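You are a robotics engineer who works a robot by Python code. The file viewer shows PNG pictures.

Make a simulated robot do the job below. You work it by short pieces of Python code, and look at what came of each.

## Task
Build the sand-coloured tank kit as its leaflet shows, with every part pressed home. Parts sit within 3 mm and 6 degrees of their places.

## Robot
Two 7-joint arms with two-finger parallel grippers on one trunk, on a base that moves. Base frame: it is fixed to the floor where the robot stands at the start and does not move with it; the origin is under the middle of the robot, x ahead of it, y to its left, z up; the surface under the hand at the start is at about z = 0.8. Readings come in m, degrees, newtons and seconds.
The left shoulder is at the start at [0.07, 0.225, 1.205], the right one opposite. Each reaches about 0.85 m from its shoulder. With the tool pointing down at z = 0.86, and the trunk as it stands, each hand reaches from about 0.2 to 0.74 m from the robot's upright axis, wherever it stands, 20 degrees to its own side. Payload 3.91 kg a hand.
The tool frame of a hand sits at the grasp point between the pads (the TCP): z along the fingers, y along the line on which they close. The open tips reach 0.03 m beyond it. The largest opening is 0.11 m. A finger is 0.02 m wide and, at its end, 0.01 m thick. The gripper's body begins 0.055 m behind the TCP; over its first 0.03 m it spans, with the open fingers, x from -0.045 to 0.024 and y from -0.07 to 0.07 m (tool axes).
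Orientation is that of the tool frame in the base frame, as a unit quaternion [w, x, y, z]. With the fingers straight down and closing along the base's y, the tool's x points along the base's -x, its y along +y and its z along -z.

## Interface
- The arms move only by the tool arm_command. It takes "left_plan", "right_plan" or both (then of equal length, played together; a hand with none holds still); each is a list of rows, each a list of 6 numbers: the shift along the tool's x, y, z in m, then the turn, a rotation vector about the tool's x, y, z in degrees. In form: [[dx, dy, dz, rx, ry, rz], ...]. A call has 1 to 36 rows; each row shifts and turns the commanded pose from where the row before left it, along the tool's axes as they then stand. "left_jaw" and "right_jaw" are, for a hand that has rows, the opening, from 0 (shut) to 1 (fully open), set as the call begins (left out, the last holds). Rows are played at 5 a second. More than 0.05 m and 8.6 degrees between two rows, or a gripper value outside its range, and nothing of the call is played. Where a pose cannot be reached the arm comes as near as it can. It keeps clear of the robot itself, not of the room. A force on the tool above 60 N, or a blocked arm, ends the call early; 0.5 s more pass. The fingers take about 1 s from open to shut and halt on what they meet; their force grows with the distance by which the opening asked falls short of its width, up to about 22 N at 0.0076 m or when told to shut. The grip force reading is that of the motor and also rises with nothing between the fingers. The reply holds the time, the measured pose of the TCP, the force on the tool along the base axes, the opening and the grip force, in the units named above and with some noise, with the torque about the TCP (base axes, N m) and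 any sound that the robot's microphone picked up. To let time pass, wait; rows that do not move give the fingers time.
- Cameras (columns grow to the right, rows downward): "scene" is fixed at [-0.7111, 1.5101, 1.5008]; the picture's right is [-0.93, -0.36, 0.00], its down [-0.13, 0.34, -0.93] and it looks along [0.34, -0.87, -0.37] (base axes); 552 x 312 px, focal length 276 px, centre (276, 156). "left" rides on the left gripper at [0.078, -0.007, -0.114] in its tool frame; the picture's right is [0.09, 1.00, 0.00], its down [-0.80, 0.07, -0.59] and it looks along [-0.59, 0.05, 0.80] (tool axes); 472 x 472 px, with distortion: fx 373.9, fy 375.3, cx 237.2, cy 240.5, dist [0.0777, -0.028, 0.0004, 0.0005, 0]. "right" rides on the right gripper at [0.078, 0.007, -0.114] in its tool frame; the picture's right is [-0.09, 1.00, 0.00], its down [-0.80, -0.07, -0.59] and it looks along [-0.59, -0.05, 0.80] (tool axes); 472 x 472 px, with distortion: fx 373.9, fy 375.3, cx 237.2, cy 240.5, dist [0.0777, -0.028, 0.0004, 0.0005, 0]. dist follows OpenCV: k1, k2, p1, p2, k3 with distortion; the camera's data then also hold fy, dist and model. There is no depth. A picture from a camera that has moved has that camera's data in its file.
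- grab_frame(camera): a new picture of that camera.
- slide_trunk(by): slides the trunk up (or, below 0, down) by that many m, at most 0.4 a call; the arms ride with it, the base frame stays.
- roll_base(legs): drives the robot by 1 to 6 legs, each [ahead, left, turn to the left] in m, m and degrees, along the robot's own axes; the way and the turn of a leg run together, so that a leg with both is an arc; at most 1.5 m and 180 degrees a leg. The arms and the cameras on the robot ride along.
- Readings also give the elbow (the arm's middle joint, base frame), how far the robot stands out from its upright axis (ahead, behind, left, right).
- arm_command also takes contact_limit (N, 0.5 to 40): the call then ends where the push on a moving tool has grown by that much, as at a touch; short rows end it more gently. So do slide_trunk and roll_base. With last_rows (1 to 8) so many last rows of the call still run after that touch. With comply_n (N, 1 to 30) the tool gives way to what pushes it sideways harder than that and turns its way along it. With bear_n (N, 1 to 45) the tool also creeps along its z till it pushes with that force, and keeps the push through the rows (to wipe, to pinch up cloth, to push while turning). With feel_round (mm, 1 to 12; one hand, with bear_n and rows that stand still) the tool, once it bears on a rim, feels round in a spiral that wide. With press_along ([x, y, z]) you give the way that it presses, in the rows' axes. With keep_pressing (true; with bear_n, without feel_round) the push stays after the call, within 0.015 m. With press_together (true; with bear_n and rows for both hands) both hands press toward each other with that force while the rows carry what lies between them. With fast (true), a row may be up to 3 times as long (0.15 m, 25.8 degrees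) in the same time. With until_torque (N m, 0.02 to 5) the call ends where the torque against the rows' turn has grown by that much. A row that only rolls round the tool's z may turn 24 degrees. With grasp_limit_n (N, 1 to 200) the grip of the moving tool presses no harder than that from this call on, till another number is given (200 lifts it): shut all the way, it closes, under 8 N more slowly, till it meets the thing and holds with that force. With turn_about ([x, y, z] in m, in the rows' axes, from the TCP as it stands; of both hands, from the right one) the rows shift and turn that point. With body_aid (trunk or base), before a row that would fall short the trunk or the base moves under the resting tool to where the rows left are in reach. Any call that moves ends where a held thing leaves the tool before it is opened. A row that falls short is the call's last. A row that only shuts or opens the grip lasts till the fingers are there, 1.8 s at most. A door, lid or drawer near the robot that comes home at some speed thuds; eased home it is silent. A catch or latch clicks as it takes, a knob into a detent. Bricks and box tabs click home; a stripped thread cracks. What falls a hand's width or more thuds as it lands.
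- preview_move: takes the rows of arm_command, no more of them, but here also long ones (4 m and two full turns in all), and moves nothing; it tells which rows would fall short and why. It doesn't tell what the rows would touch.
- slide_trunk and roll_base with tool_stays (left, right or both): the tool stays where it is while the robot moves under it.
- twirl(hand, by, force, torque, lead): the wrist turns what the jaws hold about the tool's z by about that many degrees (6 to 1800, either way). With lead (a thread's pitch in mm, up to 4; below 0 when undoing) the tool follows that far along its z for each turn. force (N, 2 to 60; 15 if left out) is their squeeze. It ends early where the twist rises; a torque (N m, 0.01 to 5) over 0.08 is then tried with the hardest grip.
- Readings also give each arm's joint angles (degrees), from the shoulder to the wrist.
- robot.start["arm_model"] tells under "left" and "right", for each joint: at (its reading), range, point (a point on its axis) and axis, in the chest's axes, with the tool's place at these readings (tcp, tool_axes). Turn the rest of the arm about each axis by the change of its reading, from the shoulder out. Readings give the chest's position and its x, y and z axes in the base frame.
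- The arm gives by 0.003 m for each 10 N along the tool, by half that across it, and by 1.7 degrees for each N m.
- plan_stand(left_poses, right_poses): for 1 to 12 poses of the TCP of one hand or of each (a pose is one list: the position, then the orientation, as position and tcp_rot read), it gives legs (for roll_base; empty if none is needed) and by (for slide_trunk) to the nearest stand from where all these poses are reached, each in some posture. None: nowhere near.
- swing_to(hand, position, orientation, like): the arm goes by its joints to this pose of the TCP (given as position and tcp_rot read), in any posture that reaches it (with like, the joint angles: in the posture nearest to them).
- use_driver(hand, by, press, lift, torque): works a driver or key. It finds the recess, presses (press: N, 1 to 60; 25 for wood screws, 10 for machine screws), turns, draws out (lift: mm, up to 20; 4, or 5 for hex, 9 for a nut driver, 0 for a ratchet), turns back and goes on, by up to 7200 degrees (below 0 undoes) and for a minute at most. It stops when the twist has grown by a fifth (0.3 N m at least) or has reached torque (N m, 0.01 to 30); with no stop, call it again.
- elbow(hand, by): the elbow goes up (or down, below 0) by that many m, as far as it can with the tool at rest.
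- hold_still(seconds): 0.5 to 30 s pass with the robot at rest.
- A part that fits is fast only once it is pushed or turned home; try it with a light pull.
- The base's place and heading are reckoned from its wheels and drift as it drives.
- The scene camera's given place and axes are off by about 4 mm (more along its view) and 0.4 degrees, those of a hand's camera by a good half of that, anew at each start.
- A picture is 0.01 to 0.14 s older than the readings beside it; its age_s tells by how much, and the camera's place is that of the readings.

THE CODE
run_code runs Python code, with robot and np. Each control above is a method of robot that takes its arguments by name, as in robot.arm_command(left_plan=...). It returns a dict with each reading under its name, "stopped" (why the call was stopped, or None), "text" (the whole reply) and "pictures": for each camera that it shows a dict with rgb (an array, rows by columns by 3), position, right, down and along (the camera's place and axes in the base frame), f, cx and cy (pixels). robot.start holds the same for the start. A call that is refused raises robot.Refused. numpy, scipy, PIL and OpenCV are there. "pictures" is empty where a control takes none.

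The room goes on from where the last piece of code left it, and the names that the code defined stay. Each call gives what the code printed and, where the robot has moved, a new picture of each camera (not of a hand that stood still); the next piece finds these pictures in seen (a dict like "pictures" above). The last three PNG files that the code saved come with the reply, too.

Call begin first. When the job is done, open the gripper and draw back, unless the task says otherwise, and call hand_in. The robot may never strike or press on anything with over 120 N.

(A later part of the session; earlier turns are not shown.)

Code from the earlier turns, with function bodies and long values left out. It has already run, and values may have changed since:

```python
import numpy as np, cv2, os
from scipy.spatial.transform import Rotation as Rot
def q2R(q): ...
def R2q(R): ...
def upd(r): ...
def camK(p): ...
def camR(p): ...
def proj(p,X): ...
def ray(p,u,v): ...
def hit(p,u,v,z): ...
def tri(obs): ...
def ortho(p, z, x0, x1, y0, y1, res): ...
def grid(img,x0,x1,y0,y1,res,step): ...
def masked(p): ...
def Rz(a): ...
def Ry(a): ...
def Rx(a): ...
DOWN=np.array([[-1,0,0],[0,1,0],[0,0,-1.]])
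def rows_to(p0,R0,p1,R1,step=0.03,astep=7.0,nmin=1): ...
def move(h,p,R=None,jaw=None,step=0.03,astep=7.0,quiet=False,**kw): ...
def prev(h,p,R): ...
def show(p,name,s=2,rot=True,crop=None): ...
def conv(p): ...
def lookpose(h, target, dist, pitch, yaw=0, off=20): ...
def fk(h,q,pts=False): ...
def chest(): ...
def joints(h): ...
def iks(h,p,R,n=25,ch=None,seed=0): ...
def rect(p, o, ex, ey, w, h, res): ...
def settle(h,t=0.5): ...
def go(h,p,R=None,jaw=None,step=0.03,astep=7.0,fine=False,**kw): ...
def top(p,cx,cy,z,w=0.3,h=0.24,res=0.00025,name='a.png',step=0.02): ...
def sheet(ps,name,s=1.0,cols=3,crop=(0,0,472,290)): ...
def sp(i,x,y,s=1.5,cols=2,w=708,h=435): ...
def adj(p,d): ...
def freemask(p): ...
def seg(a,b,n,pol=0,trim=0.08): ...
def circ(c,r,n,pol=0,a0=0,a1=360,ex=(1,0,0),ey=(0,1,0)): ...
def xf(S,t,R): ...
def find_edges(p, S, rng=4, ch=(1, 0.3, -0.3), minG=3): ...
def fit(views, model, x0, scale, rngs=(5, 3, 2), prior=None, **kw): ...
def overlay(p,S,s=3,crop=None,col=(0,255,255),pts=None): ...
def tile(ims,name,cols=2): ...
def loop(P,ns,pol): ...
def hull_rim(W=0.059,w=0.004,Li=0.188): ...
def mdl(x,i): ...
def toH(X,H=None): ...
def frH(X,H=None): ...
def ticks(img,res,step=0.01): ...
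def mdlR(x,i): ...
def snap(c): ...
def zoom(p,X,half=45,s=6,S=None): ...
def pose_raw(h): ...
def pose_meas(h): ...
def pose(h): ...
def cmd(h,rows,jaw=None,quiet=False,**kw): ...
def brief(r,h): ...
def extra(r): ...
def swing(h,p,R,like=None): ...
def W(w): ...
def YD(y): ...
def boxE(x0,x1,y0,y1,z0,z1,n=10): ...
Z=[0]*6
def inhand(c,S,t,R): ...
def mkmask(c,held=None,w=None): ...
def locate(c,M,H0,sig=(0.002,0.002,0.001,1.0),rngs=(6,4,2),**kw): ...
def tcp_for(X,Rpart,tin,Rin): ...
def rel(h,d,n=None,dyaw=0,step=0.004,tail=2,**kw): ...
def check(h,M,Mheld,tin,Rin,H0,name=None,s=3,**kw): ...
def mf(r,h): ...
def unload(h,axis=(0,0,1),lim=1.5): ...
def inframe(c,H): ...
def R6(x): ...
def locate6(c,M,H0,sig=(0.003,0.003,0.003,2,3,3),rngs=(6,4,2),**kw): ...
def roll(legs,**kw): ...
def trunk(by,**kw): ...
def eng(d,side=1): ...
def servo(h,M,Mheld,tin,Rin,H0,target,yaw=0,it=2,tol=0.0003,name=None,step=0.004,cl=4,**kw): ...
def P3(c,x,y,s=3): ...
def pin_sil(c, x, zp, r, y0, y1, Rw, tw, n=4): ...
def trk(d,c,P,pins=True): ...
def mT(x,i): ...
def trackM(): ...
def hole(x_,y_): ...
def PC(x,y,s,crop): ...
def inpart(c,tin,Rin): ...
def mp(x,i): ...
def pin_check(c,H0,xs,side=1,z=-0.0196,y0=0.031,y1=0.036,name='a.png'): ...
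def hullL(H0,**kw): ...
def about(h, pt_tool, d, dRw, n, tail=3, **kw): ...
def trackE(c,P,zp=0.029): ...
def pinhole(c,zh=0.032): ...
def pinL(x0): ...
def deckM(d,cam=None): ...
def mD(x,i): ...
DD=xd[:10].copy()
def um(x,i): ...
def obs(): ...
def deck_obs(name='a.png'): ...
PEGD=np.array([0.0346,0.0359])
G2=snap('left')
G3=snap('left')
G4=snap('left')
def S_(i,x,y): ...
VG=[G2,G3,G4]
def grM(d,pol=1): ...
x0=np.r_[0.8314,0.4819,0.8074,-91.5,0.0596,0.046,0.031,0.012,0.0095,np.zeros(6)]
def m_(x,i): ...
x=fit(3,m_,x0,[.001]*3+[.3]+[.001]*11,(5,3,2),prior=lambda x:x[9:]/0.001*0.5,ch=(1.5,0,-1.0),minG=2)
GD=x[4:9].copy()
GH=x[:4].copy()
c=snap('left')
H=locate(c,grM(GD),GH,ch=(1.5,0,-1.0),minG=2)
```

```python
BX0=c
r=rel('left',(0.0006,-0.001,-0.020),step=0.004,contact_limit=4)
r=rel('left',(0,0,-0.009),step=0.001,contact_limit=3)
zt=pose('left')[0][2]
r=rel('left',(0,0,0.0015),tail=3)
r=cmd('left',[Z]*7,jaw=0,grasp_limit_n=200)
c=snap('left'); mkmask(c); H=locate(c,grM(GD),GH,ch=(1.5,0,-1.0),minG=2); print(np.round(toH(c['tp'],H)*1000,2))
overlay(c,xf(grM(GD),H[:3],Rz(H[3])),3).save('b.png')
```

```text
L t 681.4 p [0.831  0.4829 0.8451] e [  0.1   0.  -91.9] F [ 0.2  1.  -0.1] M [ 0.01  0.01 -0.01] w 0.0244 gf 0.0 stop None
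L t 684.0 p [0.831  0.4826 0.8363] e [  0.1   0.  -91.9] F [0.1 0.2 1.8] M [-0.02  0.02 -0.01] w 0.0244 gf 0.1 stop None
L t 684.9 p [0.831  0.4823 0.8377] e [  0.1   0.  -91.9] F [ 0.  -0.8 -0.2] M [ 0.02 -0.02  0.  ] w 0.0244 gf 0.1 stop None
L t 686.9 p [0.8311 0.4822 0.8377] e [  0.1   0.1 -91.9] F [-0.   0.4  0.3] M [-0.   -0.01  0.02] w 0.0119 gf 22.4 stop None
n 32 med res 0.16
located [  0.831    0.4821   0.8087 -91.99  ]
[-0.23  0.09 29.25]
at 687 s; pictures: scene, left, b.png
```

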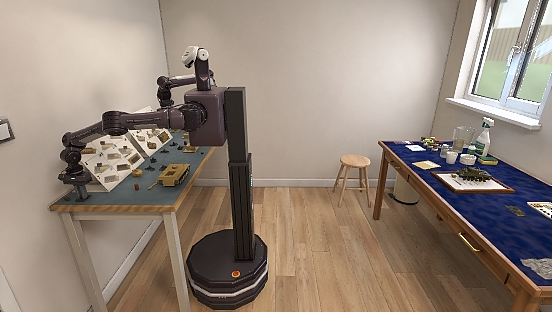

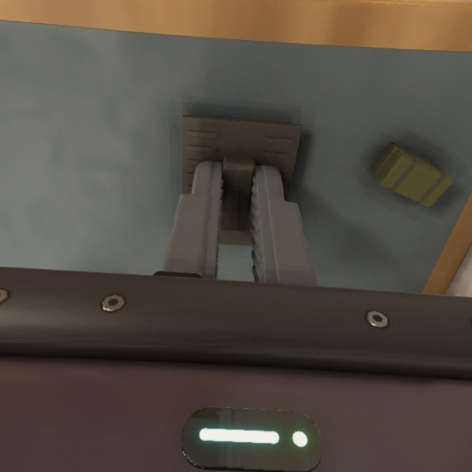

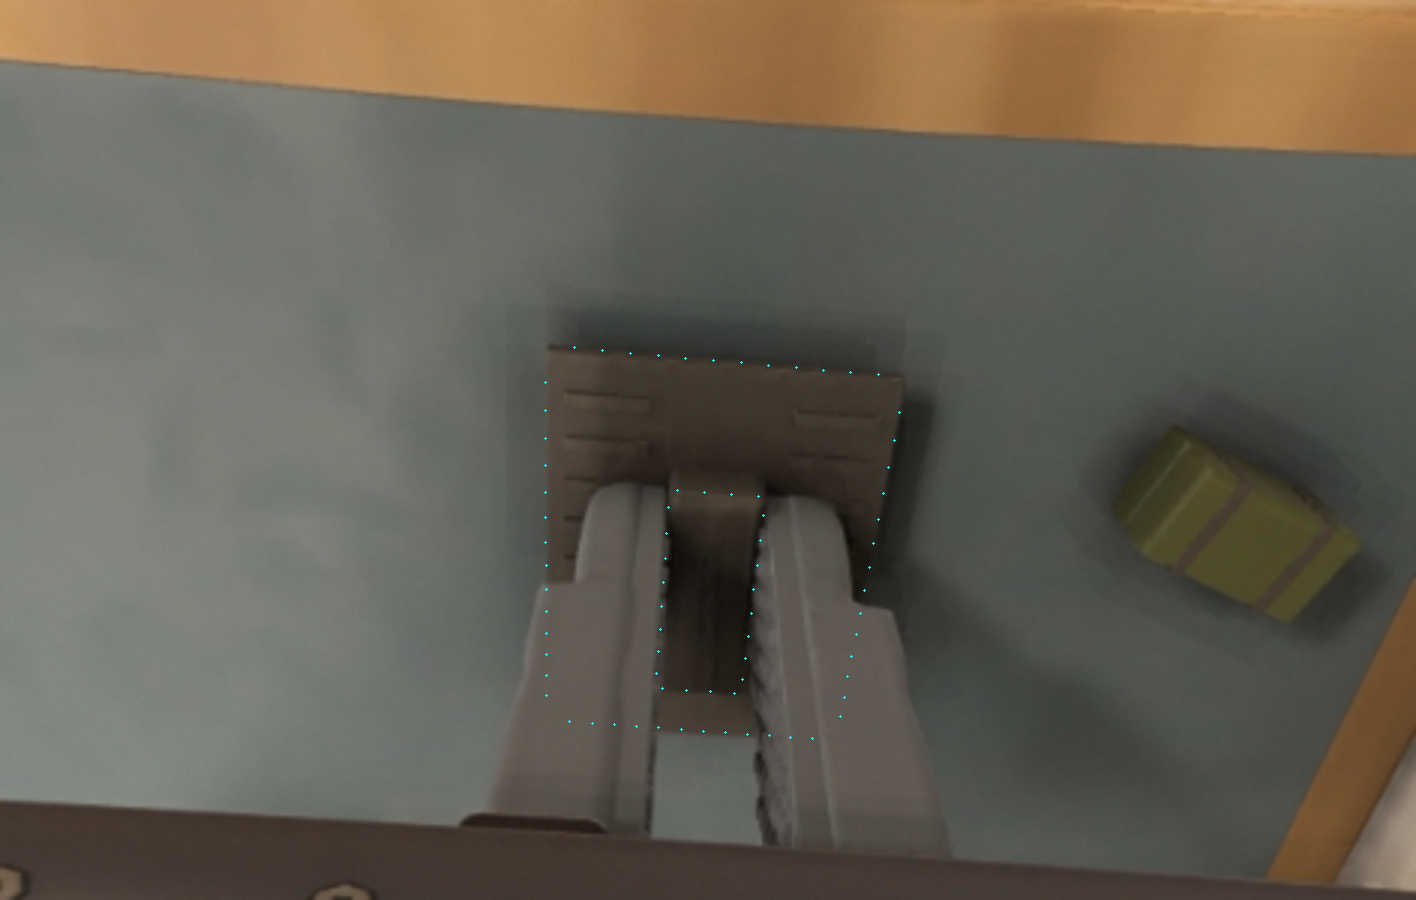

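```python
BX1=c
r=rel('left',(0,0.01,0.04),step=0.008,contact_limit=8)
c=snap('left'); mkmask(c)
Rin=DOWN.T.copy(); tin=np.array([0,0,0.0293])
M=grM(GD); t0=c['tp']+c['tR']@tin; y0=Rot.from_matrix(c['tR']@Rin).as_euler('xyz',degrees=True)[2]
H=locate(c,M,np.r_[t0,y0],sig=(0.002,0.002,0.0003,1),ch=(1.5,0,-1.0),minG=2)
tin=c['tR'].T@(H[:3]-c['tp']); print(np.round(tin*1000,2),H[3]-y0); Rin=Rot.from_euler('z',-(H[3]-y0),degrees=True).as_matrix()@Rin
print(Rot.from_matrix(c['tR']@Rin).as_euler('xyz',degrees=True),H[3])
r=go('left',np.array([0.78,0.51,0.95]),YD(-90),step=0.02)
r=roll([[-0.165,0,0]])
OC=np.array([(DD[4]+DD[5])/2,0,DD[3]])
DK=np.array([0.447,0.374,0.849,-90.2])
pp,RR=tcp_for(frH(OC+[0,0,0.04],DK),Rz(DK[3]),tin,Rin)
r=go('left',np.r_[pp[:2],0.96],RR,step=0.02)
r=go('left',pp,RR,step=0.01,contact_limit=6)
MG=boxE(-GD[0]/2,GD[0]/2,-GD[1]/2,GD[1]/2,-0.007,0)
DMr=deckM(DD)
X,e,DK,c=check('left',DMr,MG,tin,Rin,DK,'a.png',sig=(0.005,0.005,0.001,1),rngs=(12,8,4,2))
```

```text
L t 689.1 p [0.831  0.492  0.8781] e [  0.1   0.1 -91.9] F [-0.6 -0.5  0.1] M [-0.   -0.01 -0.04] w 0.0119 gf 22.4 stop None
n 31 med res 0.15
located [  0.8298   0.4909   0.8489 -91.8637]
[-0.03 -0.41 29.36] 0.034694869713888465
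[  0.04584057   0.03297445 -91.86367417] -91.86367416149048
L t 690.7 p [0.7795 0.5098 0.9503] e [  0.1  -0.  -89.9] F [-0.  -0.3 -0.6] M [-0.03 -0.02 -0.02] w 0.0119 gf 22.2 stop None
base [0.031 0.234 0.   ] 0.0 None
L t 695.2 p [0.4504 0.3327 0.9589] e [ -0.3   0.  -90.3] F [ 0.5 -0.1  0.2] M [ 0.01 -0.   -0.01] w 0.0119 gf 22.2 stop None
L t 697.2 p [0.4476 0.3331 0.9384] e [  0.1   0.1 -90.3] F [1.3 0.7 0.6] M [ 0.01 -0.    0.  ] w 0.0119 gf 22.2 stop None
n 94 med res 0.25
located [  0.4472   0.3735   0.85   -90.2875]
part in frame [40.3   1.32 59.03] [ 0.07  0.11 -0.07]
at 697 s; pictures: scene, right, left, a.png
```

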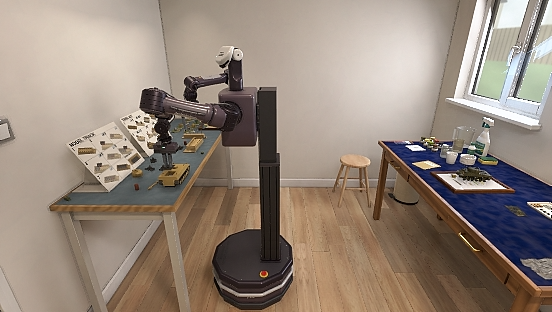

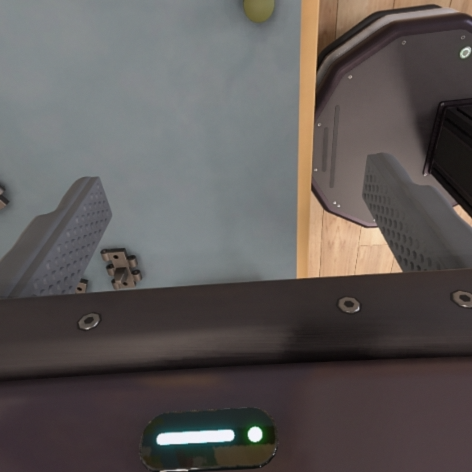

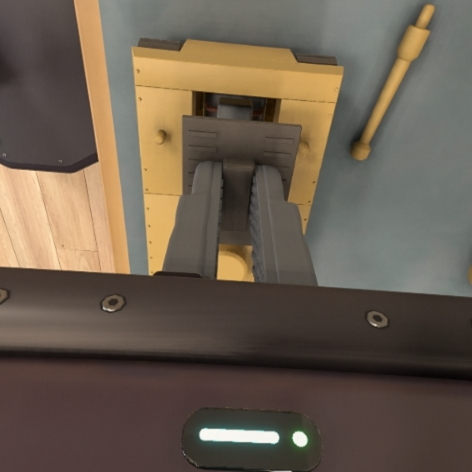

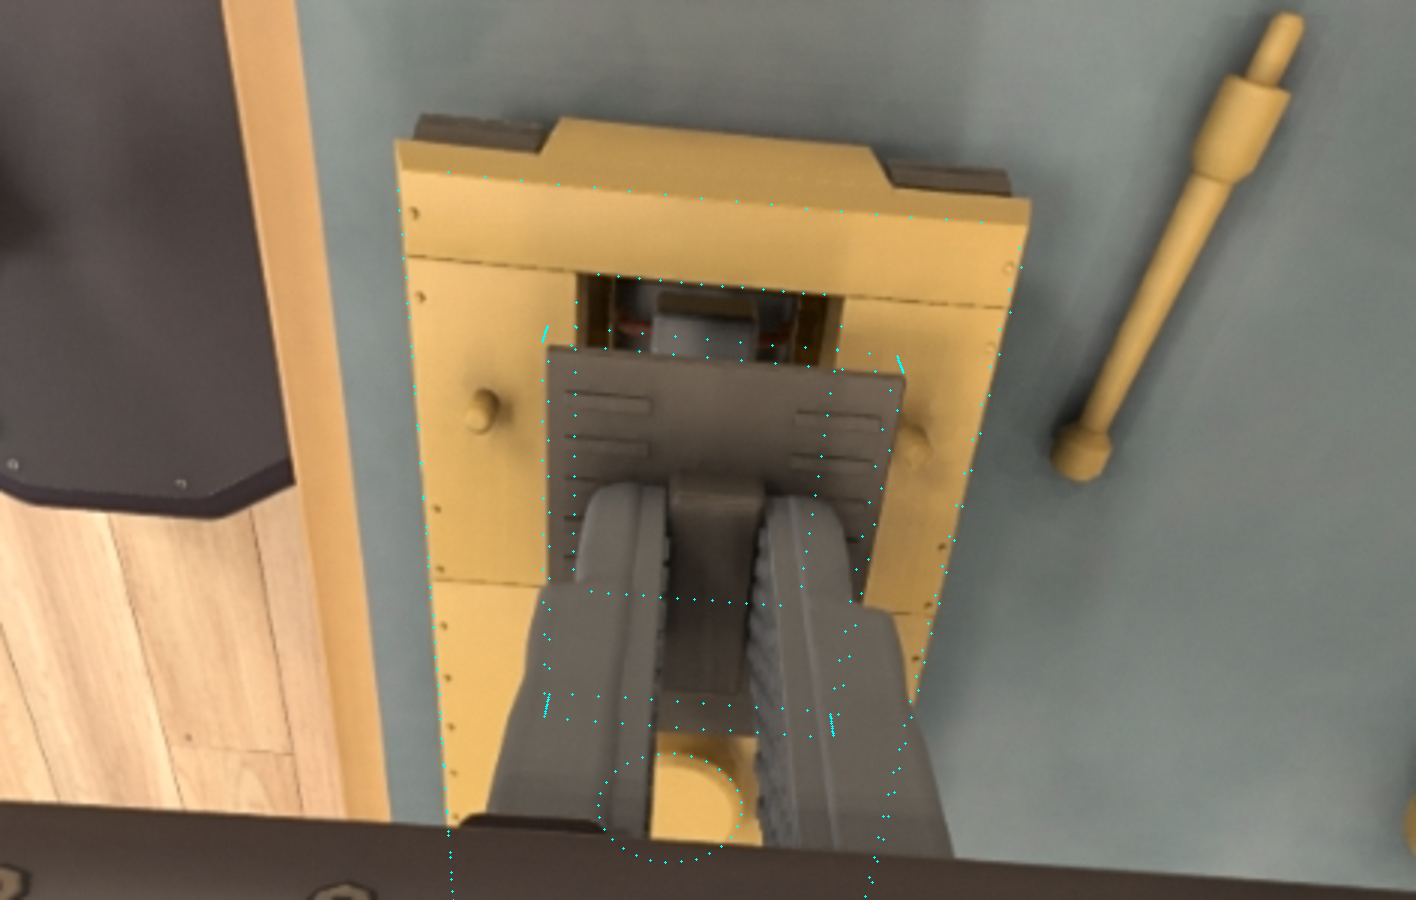

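```python
X,e,DK,c=servo('left',DMr,MG,tin,Rin,DK,OC+[0,0,0.022],it=1,name='b.png',sig=(0.002,0.002,0.001,1))
X,e,DK,c=servo('left',DMr,MG,tin,Rin,DK,OC+[0,0,0.010],it=2,name='a.png',step=0.002,sig=(0.002,0.002,0.001,1))
```

```text
n 94 med res 0.24
located [  0.4472   0.3735   0.85   -90.2891]
part in frame [40.3   1.31 59.  ] [ 0.07  0.11 -0.07]
L t 698.8 p [0.4462 0.3324 0.9221] e [  0.1   0.2 -90.3] F [-0.2  0.2 -0.1] M [ 0.06 -0.    0.02] w 0.0119 gf 22.1 stop None
n 79 med res 0.21
located [  0.4478   0.3747   0.8505 -90.2682]
part in frame [41.37 -1.73 43.56] [ 0.18  0.19 -0.07]
n 79 med res 0.2
located [  0.4478   0.3747   0.8505 -90.2691]
part in frame [41.37 -1.73 43.56] [ 0.18  0.19 -0.07]
L t 700.8 p [0.448  0.3329 0.9089] e [  0.1   0.1 -90.3] F [-0.7  0.6  0.3] M [ 0.01 -0.    0.01] w 0.0119 gf 21.7 stop None
n 66 med res 0.49
located [  0.4487   0.3741   0.8524 -90.057 ]
part in frame [41.54 -0.45 27.64] [ 0.04  0.03 -0.26]
L t 701.8 p [0.4482 0.3338 0.9112] e [  0.1   0.2 -89.9] F [-0.3  0.1  0.2] M [-0.03 -0.01 -0.02] w 0.0119 gf 21.3 stop None
n 61 med res 0.34
located [  0.4471   0.375    0.8522 -90.1187]
part in frame [40.25 -0.56 29.36] [0.03 0.19 0.34]
at 702 s; pictures: scene, left, b.png, a.png
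```

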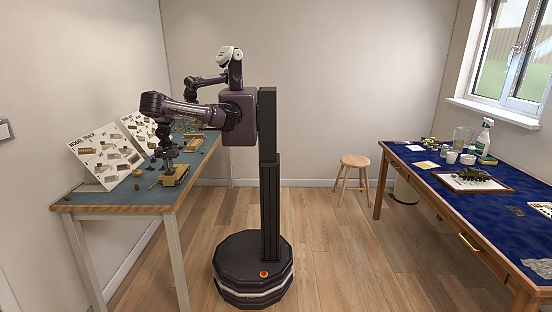

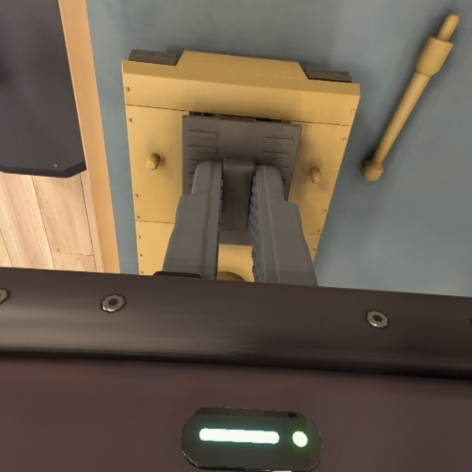

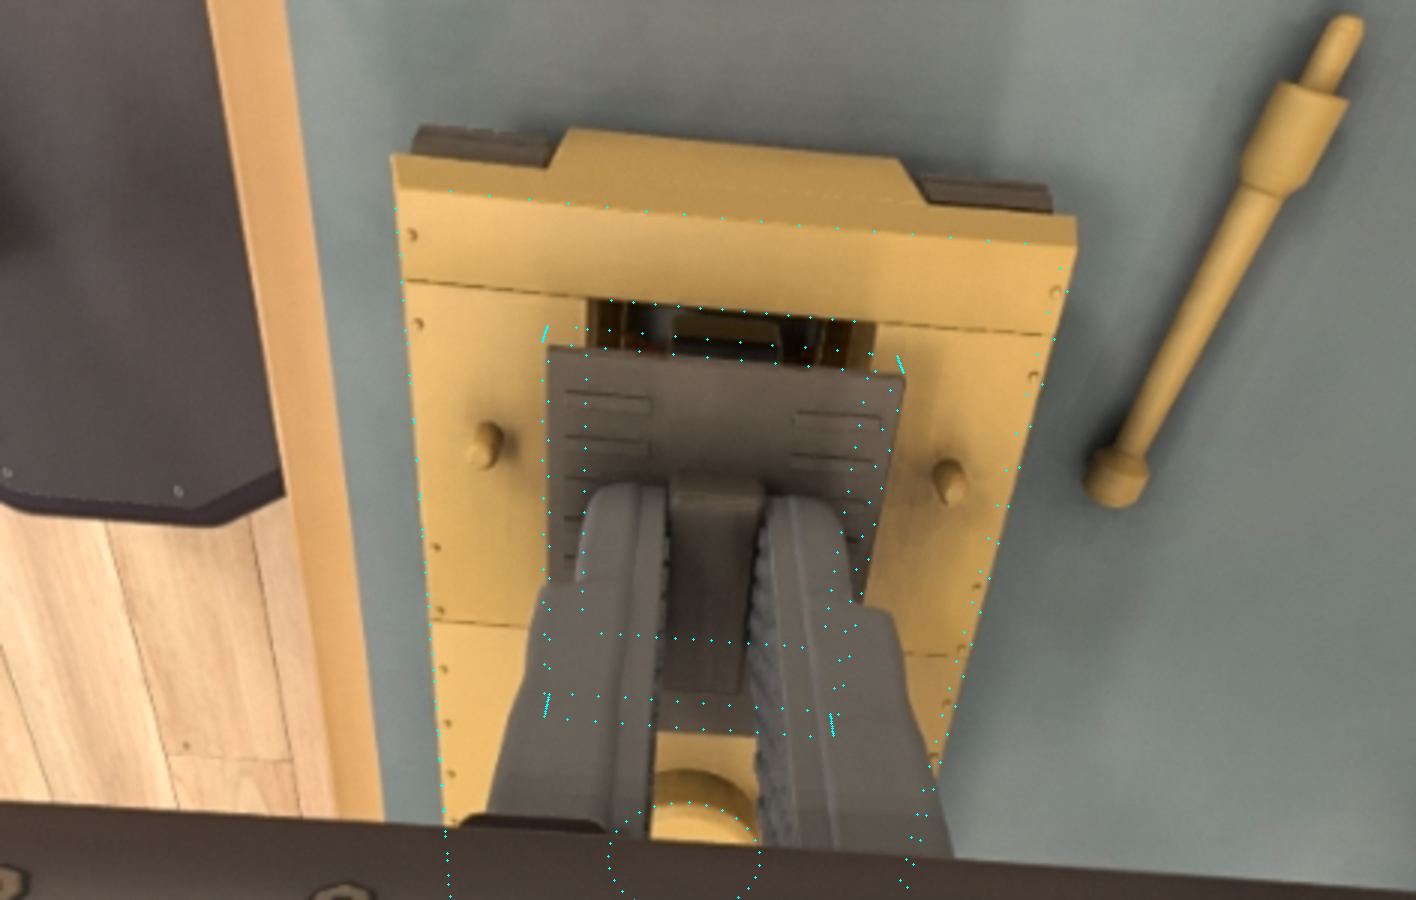

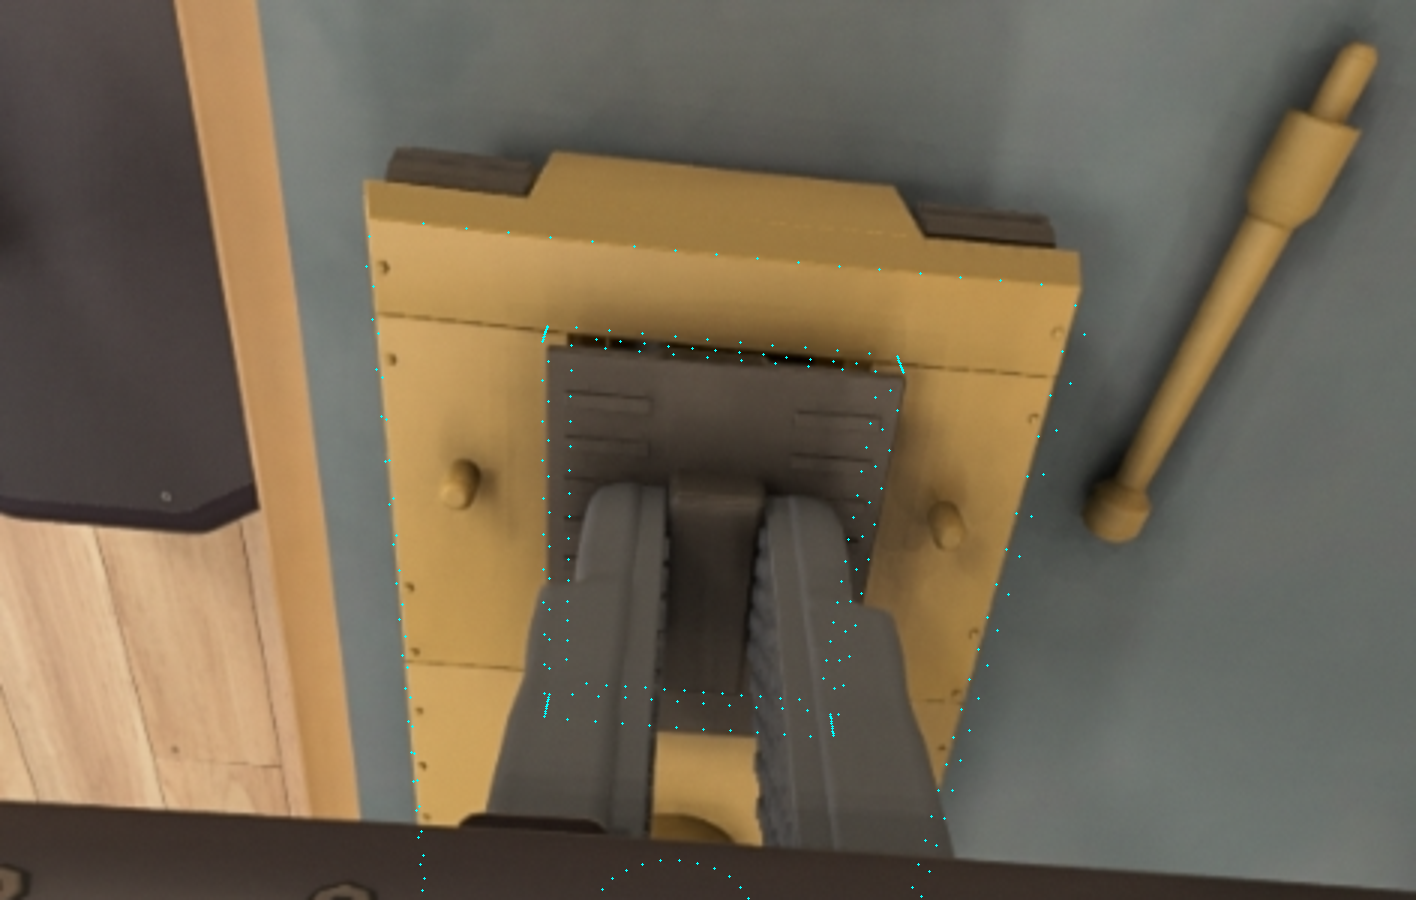

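```python
def pegM(x,y,r,h,n=8): return circ((x,y,DD[3]+h),r,n,0)
def DMc(c,H): return deckM(DD,inframe(c,H)['position'])
DK=np.array([0.4472,0.3740,0.850,-90.25])
DMv=DMc(c,DK)
X,e,DK,c=check('left',DMv,MG,tin,Rin,DK,'a.png',sig=(0.003,0.003,0.002,1))
S=np.vstack([DMv]+[pegM(PEGD[0],s*PEGD[1],0.002,0.007) for s in (-1,1)])
overlay(c,xf(S,DK[:3],Rz(DK[3])),4,(100,40,400,280)).save('a.png')
```

```text
n 44 med res 0.12
located [  0.4463   0.3739   0.848  -90.0905]
part in frame [39.17  0.23 33.59] [0.03 0.19 0.31]
at 702 s; pictures: a.png
```

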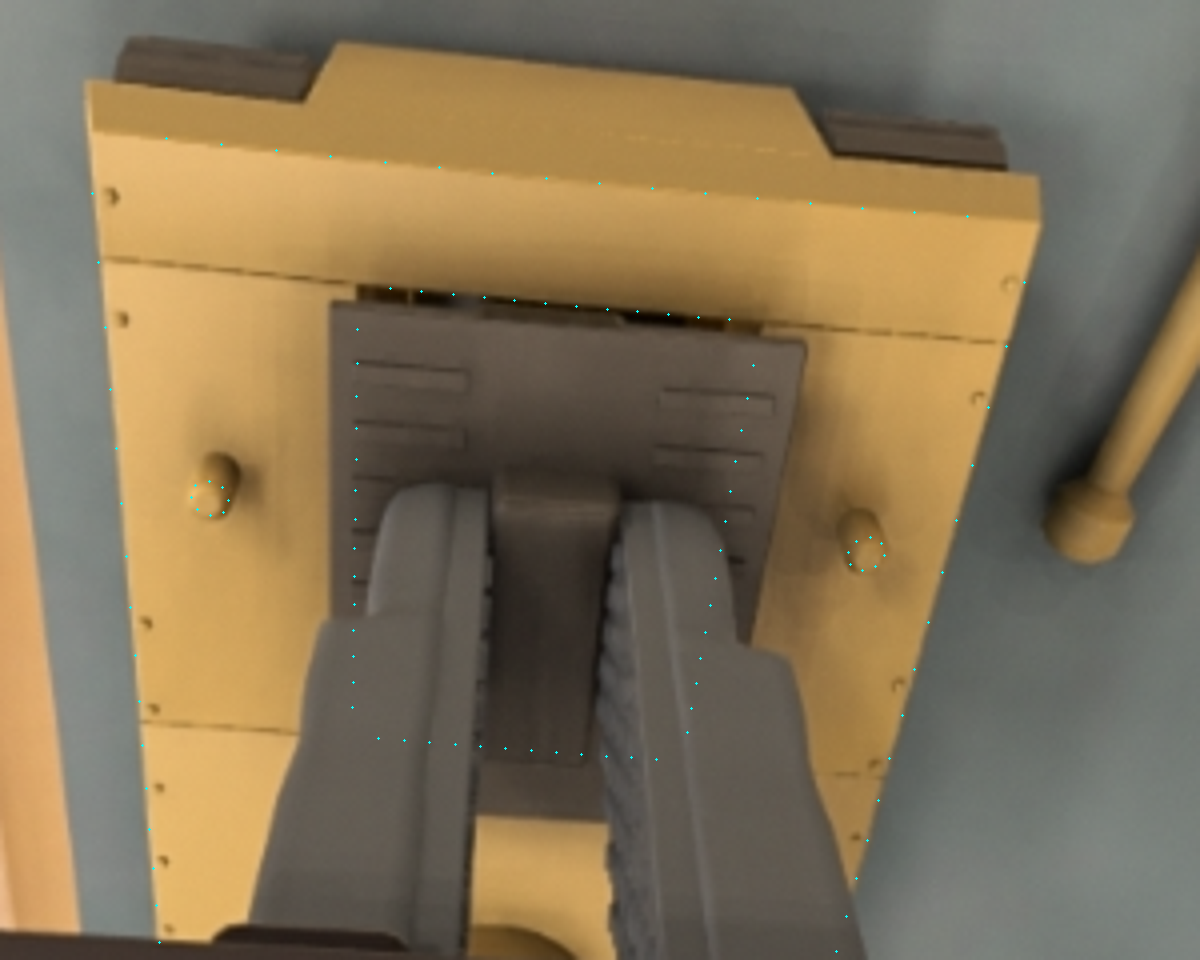

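```python
X,e,DK,c=servo('left',DMv,MG,tin,Rin,DK,OC+[0,0,0.0095],it=2,step=0.002,sig=(0.002,0.002,0.002,1))
r=rel('left',(0,0,-0.0105),step=0.001,contact_limit=4)
X,e,DK,c=check('left',DMv,MG,tin,Rin,DK,'a.png',sig=(0.002,0.002,0.002,1))
```

```text
n 44 med res 0.1
located [  0.4463   0.3739   0.848  -90.0904]
part in frame [39.16  0.24 33.59] [0.03 0.19 0.31]
L t 703.0 p [0.4475 0.3323 0.9075] e [  0.    0.2 -90. ] F [-0.3 -0.4 -0.1] M [ 0.01 -0.01 -0.01] w 0.0119 gf 22.2 stop None
n 44 med res 0.15
located [  0.4475   0.3744   0.8482 -90.1606]
part in frame [41.64 -0.93 29.75] [0.02 0.2  0.29]
L t 703.8 p [0.448  0.3329 0.9074] e [  0.    0.2 -90.4] F [-0.4 -0.5 -0.3] M [ 0.01 -0.    0.02] w 0.0119 gf 21.9 stop None
n 43 med res 0.13
located [  0.4456   0.373    0.8495 -90.1033]
part in frame [40.45  0.38 29.6 ] [-0.06  0.21 -0.22]
L t 705.0 p [0.4494 0.3331 0.9064] e [ -0.1   0.2 -90.3] F [0.3 0.2 0.3] M [-0.02  0.01 -0.01] w 0.0119 gf 21.6 stop stopped in row 3 (left hand): the force on the tool changed by as much as was asked; the commanded pose now lies on the row's line, as far along as the tool got
   > stopped in row 3 (left hand): the force on the tool changed by as much as was asked; the commanded pose now lies on the row's line, as far along as the tool got
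n 44 med res 0.13
located [  0.4474   0.3742   0.8486 -90.0835]
part in frame [40.35  1.15 29.13] [-0.07  0.22 -0.18]
at 705 s; pictures: scene, left, a.png
```

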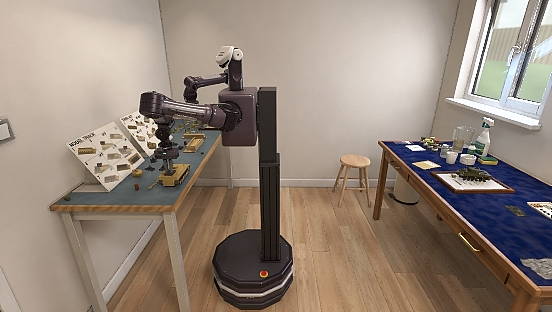

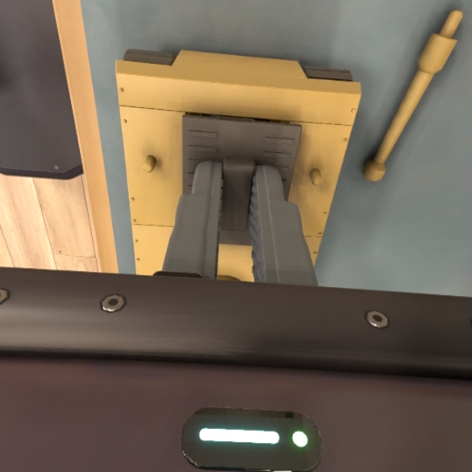

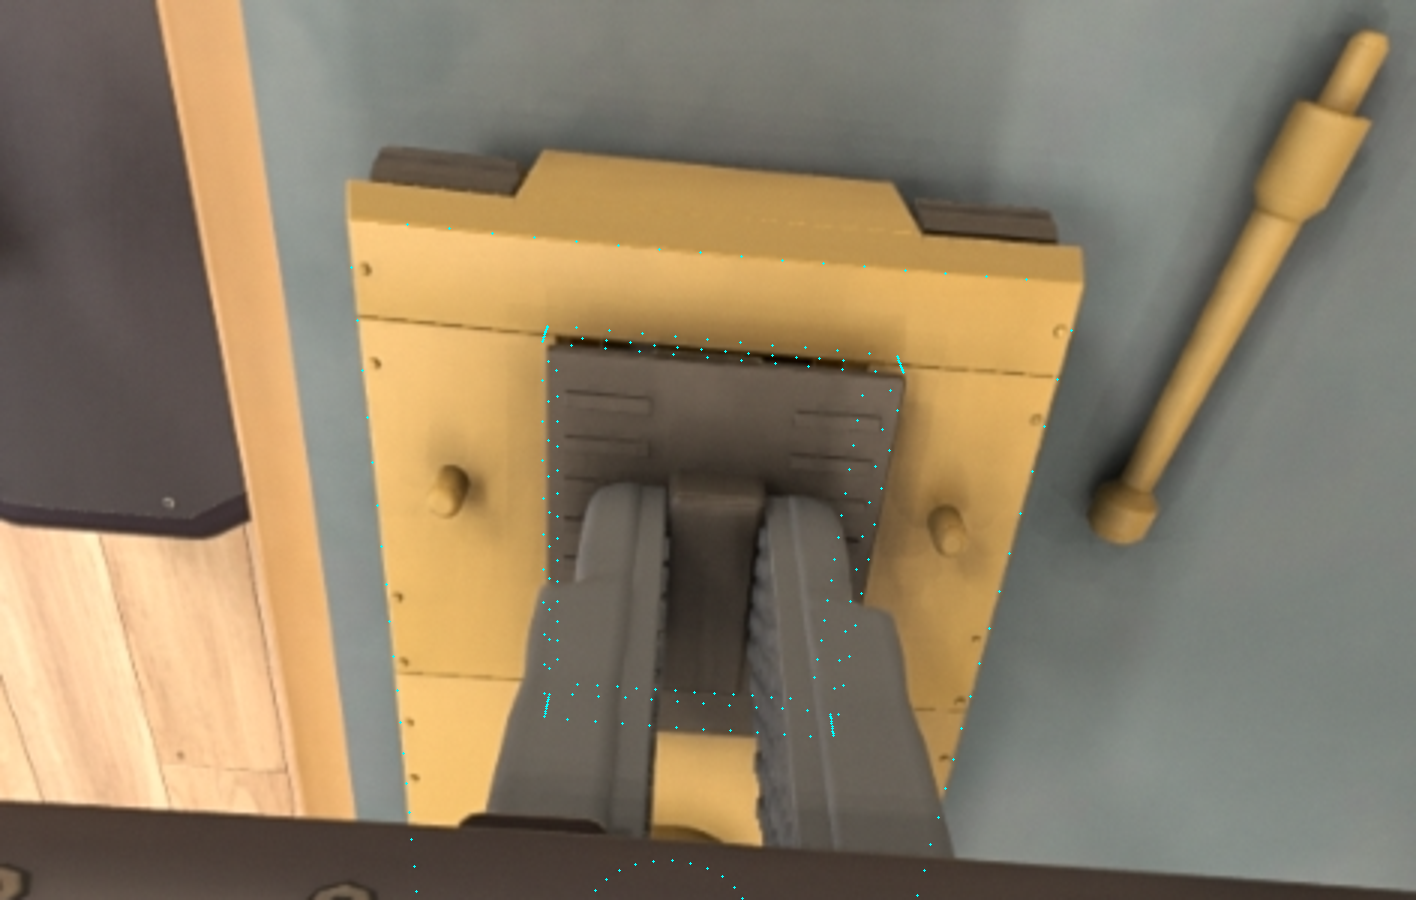

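```python
def center(h,M,Mh,tin,Rin,H,target,it=4,tol=0.00035,g=0.75,yaw=0,**kw):
    for i in range(it+1):
        X,e,H,c=check(h,M,Mh,tin,Rin,H,**kw)
        d=np.array(target)-X; dy=(yaw-e[2]+180)%360-180
        if i==it or (np.linalg.norm(d[:2])<tol and abs(d[2])<0.0015 and abs(dy)<0.4): break
        gg=g if np.linalg.norm(d[:2])<0.002 else 0.95
        r=rel(h,Rz(H[3])@(d*[gg,gg,1 if abs(d[2])>0.001 else 0]),dyaw=dy*0.8 if abs(dy)>0.3 else 0,step=0.003,tail=3,contact_limit=4)
        if r['stopped']: break
    return X,e,H,c
r=rel('left',(0,0,0.001))
X,e,DK,c=center('left',DMv,MG,tin,Rin,DK,OC+[0,0,0.0100],sig=(0.002,0.002,0.002,1))
r=rel('left',(0,0,-0.005),step=0.001,contact_limit=4)
X,e,DK,c=check('left',DMv,MG,tin,Rin,DK,'a.png',sig=(0.002,0.002,0.002,1))
```

```text
L t 705.6 p [0.4492 0.333  0.9076] e [ -0.1   0.2 -90.4] F [ 0.3 -0.6  0.5] M [0.05 0.01 0.  ] w 0.0119 gf 22.3 stop None
n 44 med res 0.13
located [  0.4462   0.373    0.8494 -90.2137]
part in frame [40.92  1.06 29.95] [-0.06  0.33 -0.19]
L t 706.6 p [0.4483 0.333  0.9079] e [ -0.1   0.2 -90.4] F [ 0.2  0.2 -0.9] M [-0.    0.02  0.  ] w 0.0119 gf 22.1 stop None
n 43 med res 0.11
located [  0.447    0.3736   0.8492 -90.1774]
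part in frame [40.61  0.06 30.46] [-0.08  0.26 -0.21]
L t 707.8 p [0.4473 0.3326 0.9068] e [  0.    0.1 -90.4] F [-0.9  0.4  1.1] M [-0.03 -0.06  0.  ] w 0.0119 gf 22.0 stop stopped in row 3 (left hand): the force on the tool changed by as much as was asked; the commanded pose now lies on the row's line, as far along as the tool got
   > stopped in row 3 (left hand): the force on the tool changed by as much as was asked; the commanded pose now lies on the row's line, as far along as the tool got
n 43 med res 0.12
located [  0.447    0.373    0.8499 -90.1014]
part in frame [40.55  0.12 28.88] [-0.05  0.22 -0.21]
at 708 s; pictures: scene, a.png
```

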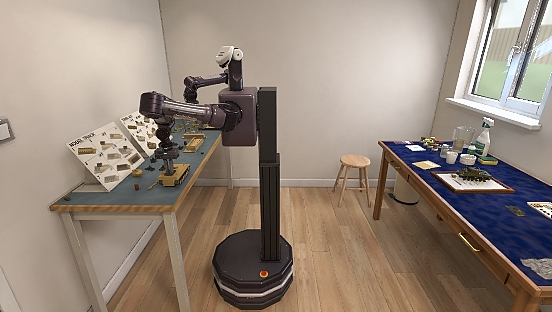

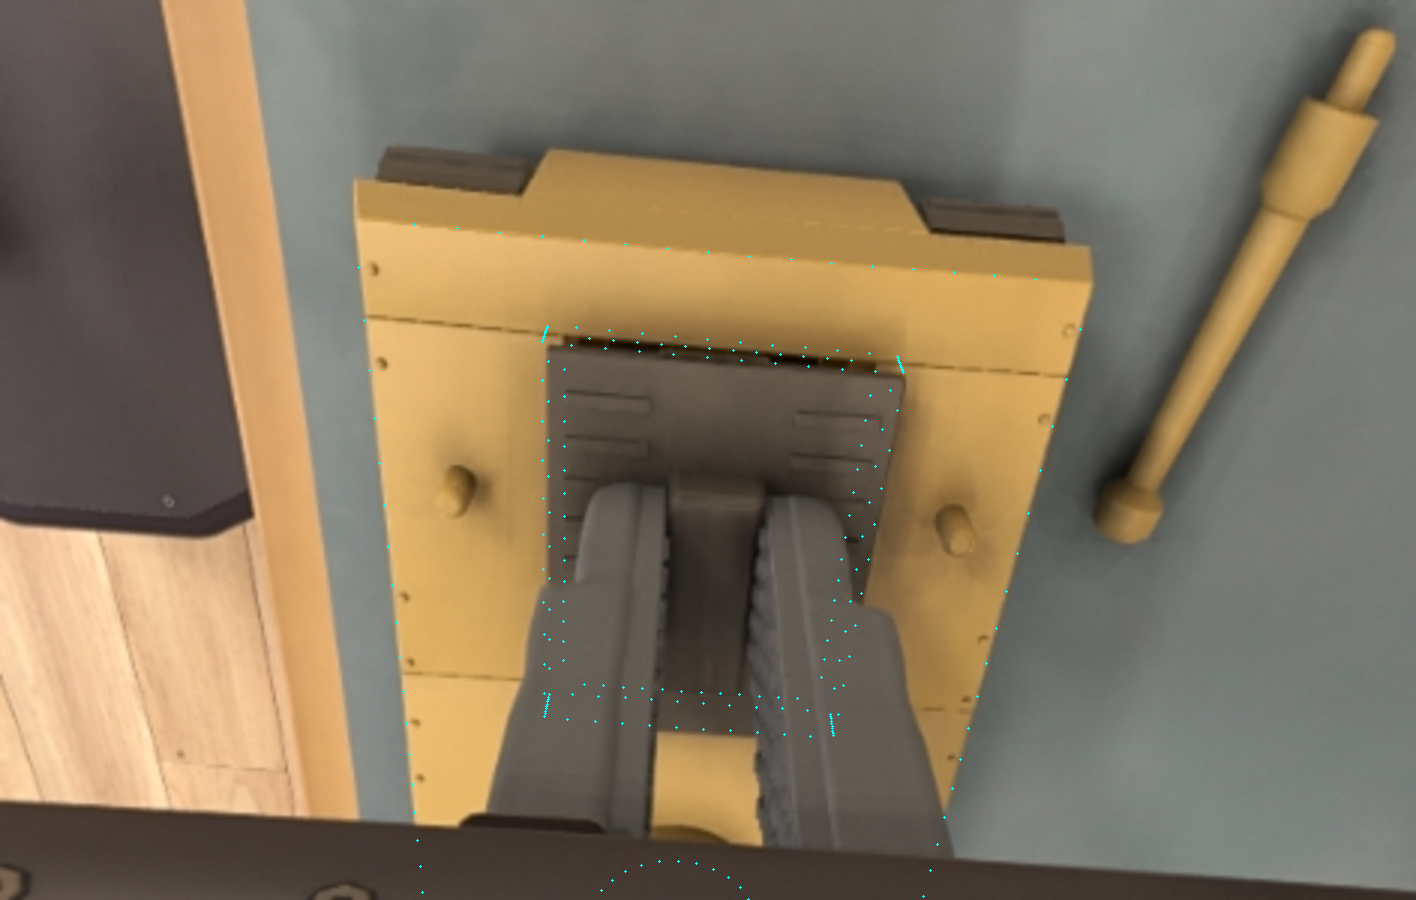

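```python
r=cmd('left',[Z]*10,bear_n=7)
print(mf(r,'left'))
X,e,DK,c=check('left',DMv,MG,tin,Rin,DK,None,sig=(0.002,0.002,0.002,1))
overlay(c,None,5,(130,70,350,250)).save('a.png')
```

```text
L t 710.0 p [0.4481 0.3335 0.9056] e [  0.   -0.2 -90.4] F [-0.6  1.5  7.1] M [-0.11  0.02 -0.02] w 0.0119 gf 22.8 stop None
[-0.63  1.01  5.85]
n 43 med res 0.11
located [  0.4473   0.3742   0.8475 -89.992 ]
part in frame [40.57  0.19 28.16] [-0.01 -0.22 -0.25]
at 710 s; pictures: scene, a.png
```

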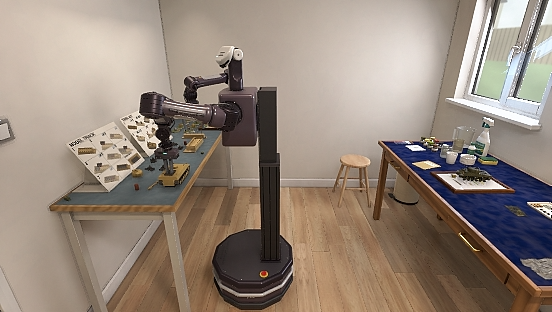

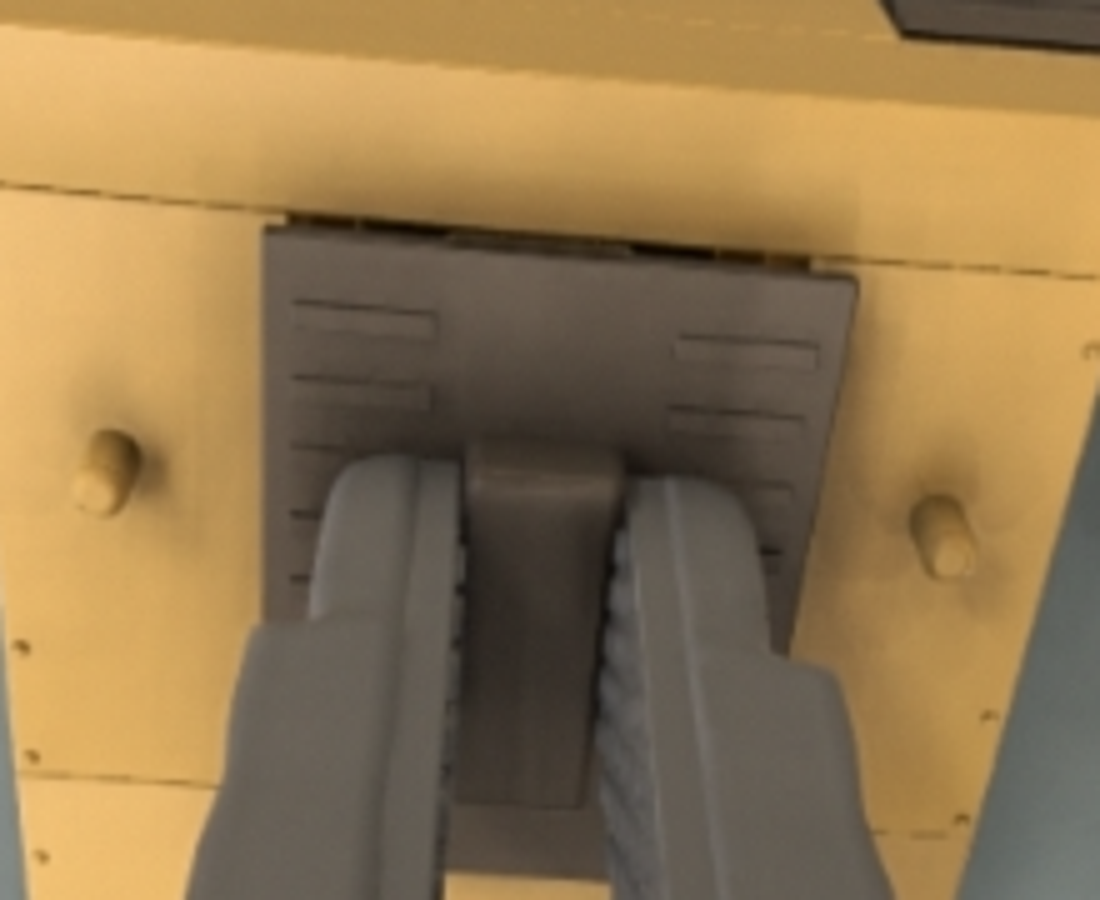

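```python
r=rel('left',(0,0,0.003),tail=3)
X,e,DK,c=center('left',DMv,MG,tin,Rin,DK,OC+[-0.0012,0,0.0100],sig=(0.002,0.002,0.002,1))
r=rel('left',(0,0,-0.007),step=0.001,contact_limit=4)
X,e,DK,c=check('left',DMv,MG,tin,Rin,DK,None,sig=(0.002,0.002,0.002,1))
overlay(c,None,5,(130,70,350,250)).save('a.png')
```

```text
L t 710.9 p [0.4471 0.3318 0.9065] e [ -0.1   0.1 -90.4] F [ 0.5 -0.4  0.1] M [0.04 0.02 0.02] w 0.0119 gf 22.1 stop None
n 43 med res 0.15
located [  0.4461   0.3733   0.8485 -90.0955]
part in frame [41.04 -0.   28.91] [-0.12  0.2  -0.24]
L t 711.9 p [0.4477 0.333  0.9076] e [ -0.1   0.1 -90.4] F [ 0.4 -0.6 -0.9] M [0.03 0.01 0.03] w 0.0119 gf 21.8 stop None
n 43 med res 0.1
located [  0.4478   0.3735   0.8478 -90.0363]
part in frame [39.97  0.15 30.33] [-0.04  0.17 -0.25]
L t 712.9 p [0.4476 0.3335 0.9077] e [ -0.1   0.1 -90.4] F [ 1.4  0.4 -0.4] M [-0.02  0.01  0.  ] w 0.0119 gf 22.2 stop None
n 43 med res 0.11
located [  0.4471   0.3723   0.8497 -90.1934]
part in frame [38.9   0.08 29.76] [-0.08  0.08 -0.23]
L t 713.9 p [0.4475 0.3333 0.9075] e [ -0.    0.1 -90.4] F [ 0.4  0.3 -0.1] M [-0.02 -0.02  0.  ] w 0.0119 gf 21.7 stop None
n 43 med res 0.1
located [  0.4471   0.3733   0.8479 -90.0854]
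part in frame [39.74  0.12 30.22] [-0.02  0.03 -0.22]
L t 716.1 p [0.4476 0.3338 0.9032] e [ -0.1   0.1 -90.4] F [-0.4  0.1 -0.8] M [ 0.01  0.03 -0.03] w 0.0119 gf 22.6 stop stopped in row 8 (left hand): the force on the tool changed by as much as was asked; the commanded pose now lies on the row's line, as far along as the tool got
   > stopped in row 8 (left hand): the force on the tool changed by as much as was asked; the commanded pose now lies on the row's line, as far along as the tool got
n 43 med res 0.12
located [  0.4482   0.3722   0.8494 -90.0936]
part in frame [38.86 -0.36 25.14] [-0.08  0.09 -0.22]
at 716 s; pictures: scene, a.png
```

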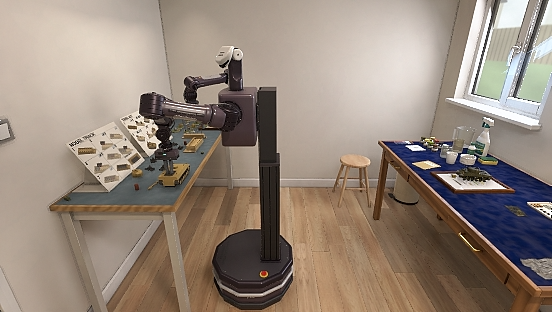

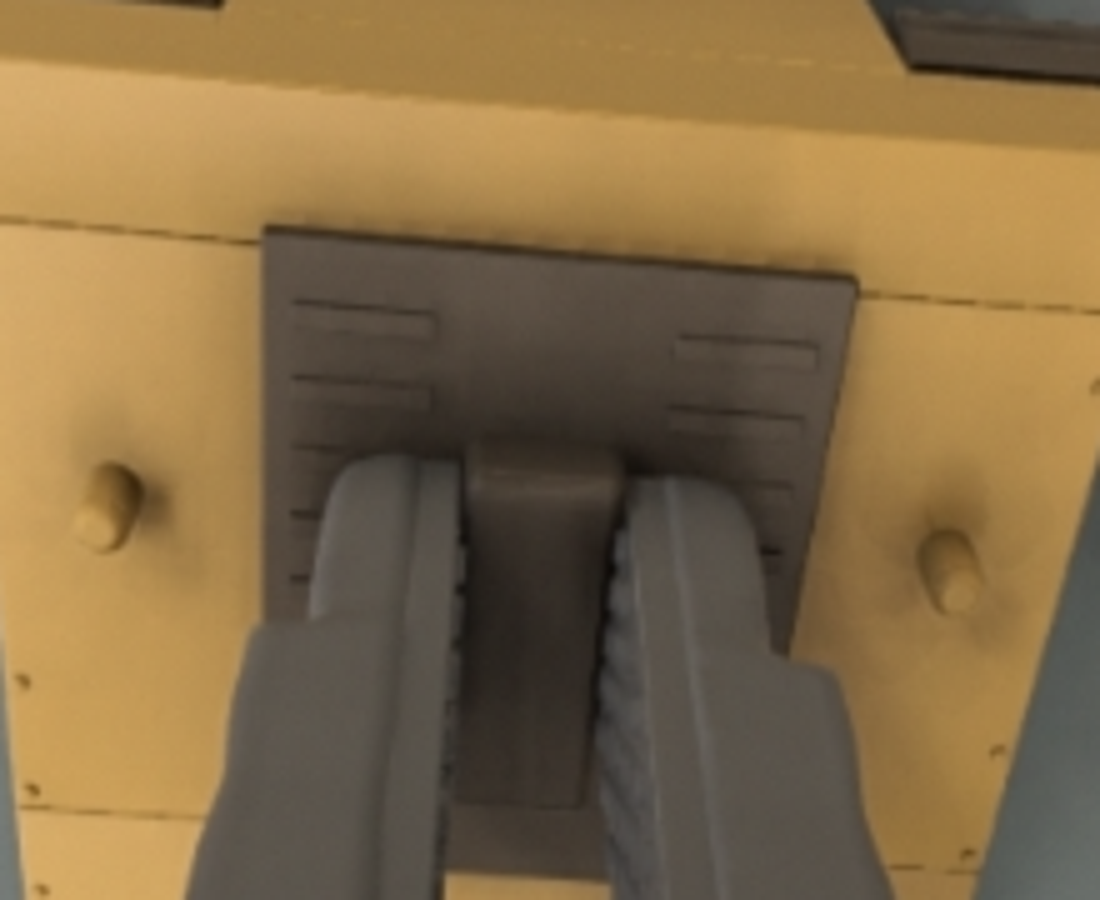

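```python
r=cmd('left',[Z]*12,bear_n=10)
X,e,DK,c=check('left',DMv,MG,tin,Rin,DK,None,sig=(0.002,0.002,0.002,1))
r=cmd('left',[Z]*12,bear_n=20)
X,e,DK,c=check('left',DMv,MG,tin,Rin,DK,None,sig=(0.002,0.002,0.002,1))
r=unload('left')
X,e,DK,c=check('left',DMv,MG,tin,Rin,DK,None,sig=(0.002,0.002,0.002,1))
overlay(c,None,5,(130,70,350,250)).save('a.png')
```

```text
L t 718.7 p [0.4473 0.3338 0.9028] e [  0.1   0.3 -90.4] F [-1.9  1.2 11.8] M [ 0.21  0.09 -0.05] w 0.0119 gf 21.8 stop None
n 43 med res 0.13
located [  0.4473   0.3727   0.8496 -90.2521]
part in frame [39.06 -0.4  24.63] [ 0.1   0.29 -0.12]
L t 721.3 p [0.4478 0.3331 0.9024] e [  0.2   0.3 -90.4] F [-3.4  2.1 18.9] M [ 0.1   0.08 -0.01] w 0.0119 gf 22.2 stop None
n 43 med res 0.13
located [  0.4469   0.3728   0.8489 -90.289 ]
part in frame [39.17 -0.27 24.58] [ 0.18  0.22 -0.08]
L t 725.1 p [0.4481 0.3332 0.9032] e [  0.    0.1 -90.4] F [-0.   1.1 -0.7] M [ 0.03 -0.01 -0.05] w 0.0119 gf 21.7 stop None
n 43 med res 0.13
located [  0.4482   0.3719   0.8481 -90.2849]
part in frame [39.17 -0.12 25.07] [-0.07  0.08 -0.06]
at 725 s; pictures: scene, a.png
```

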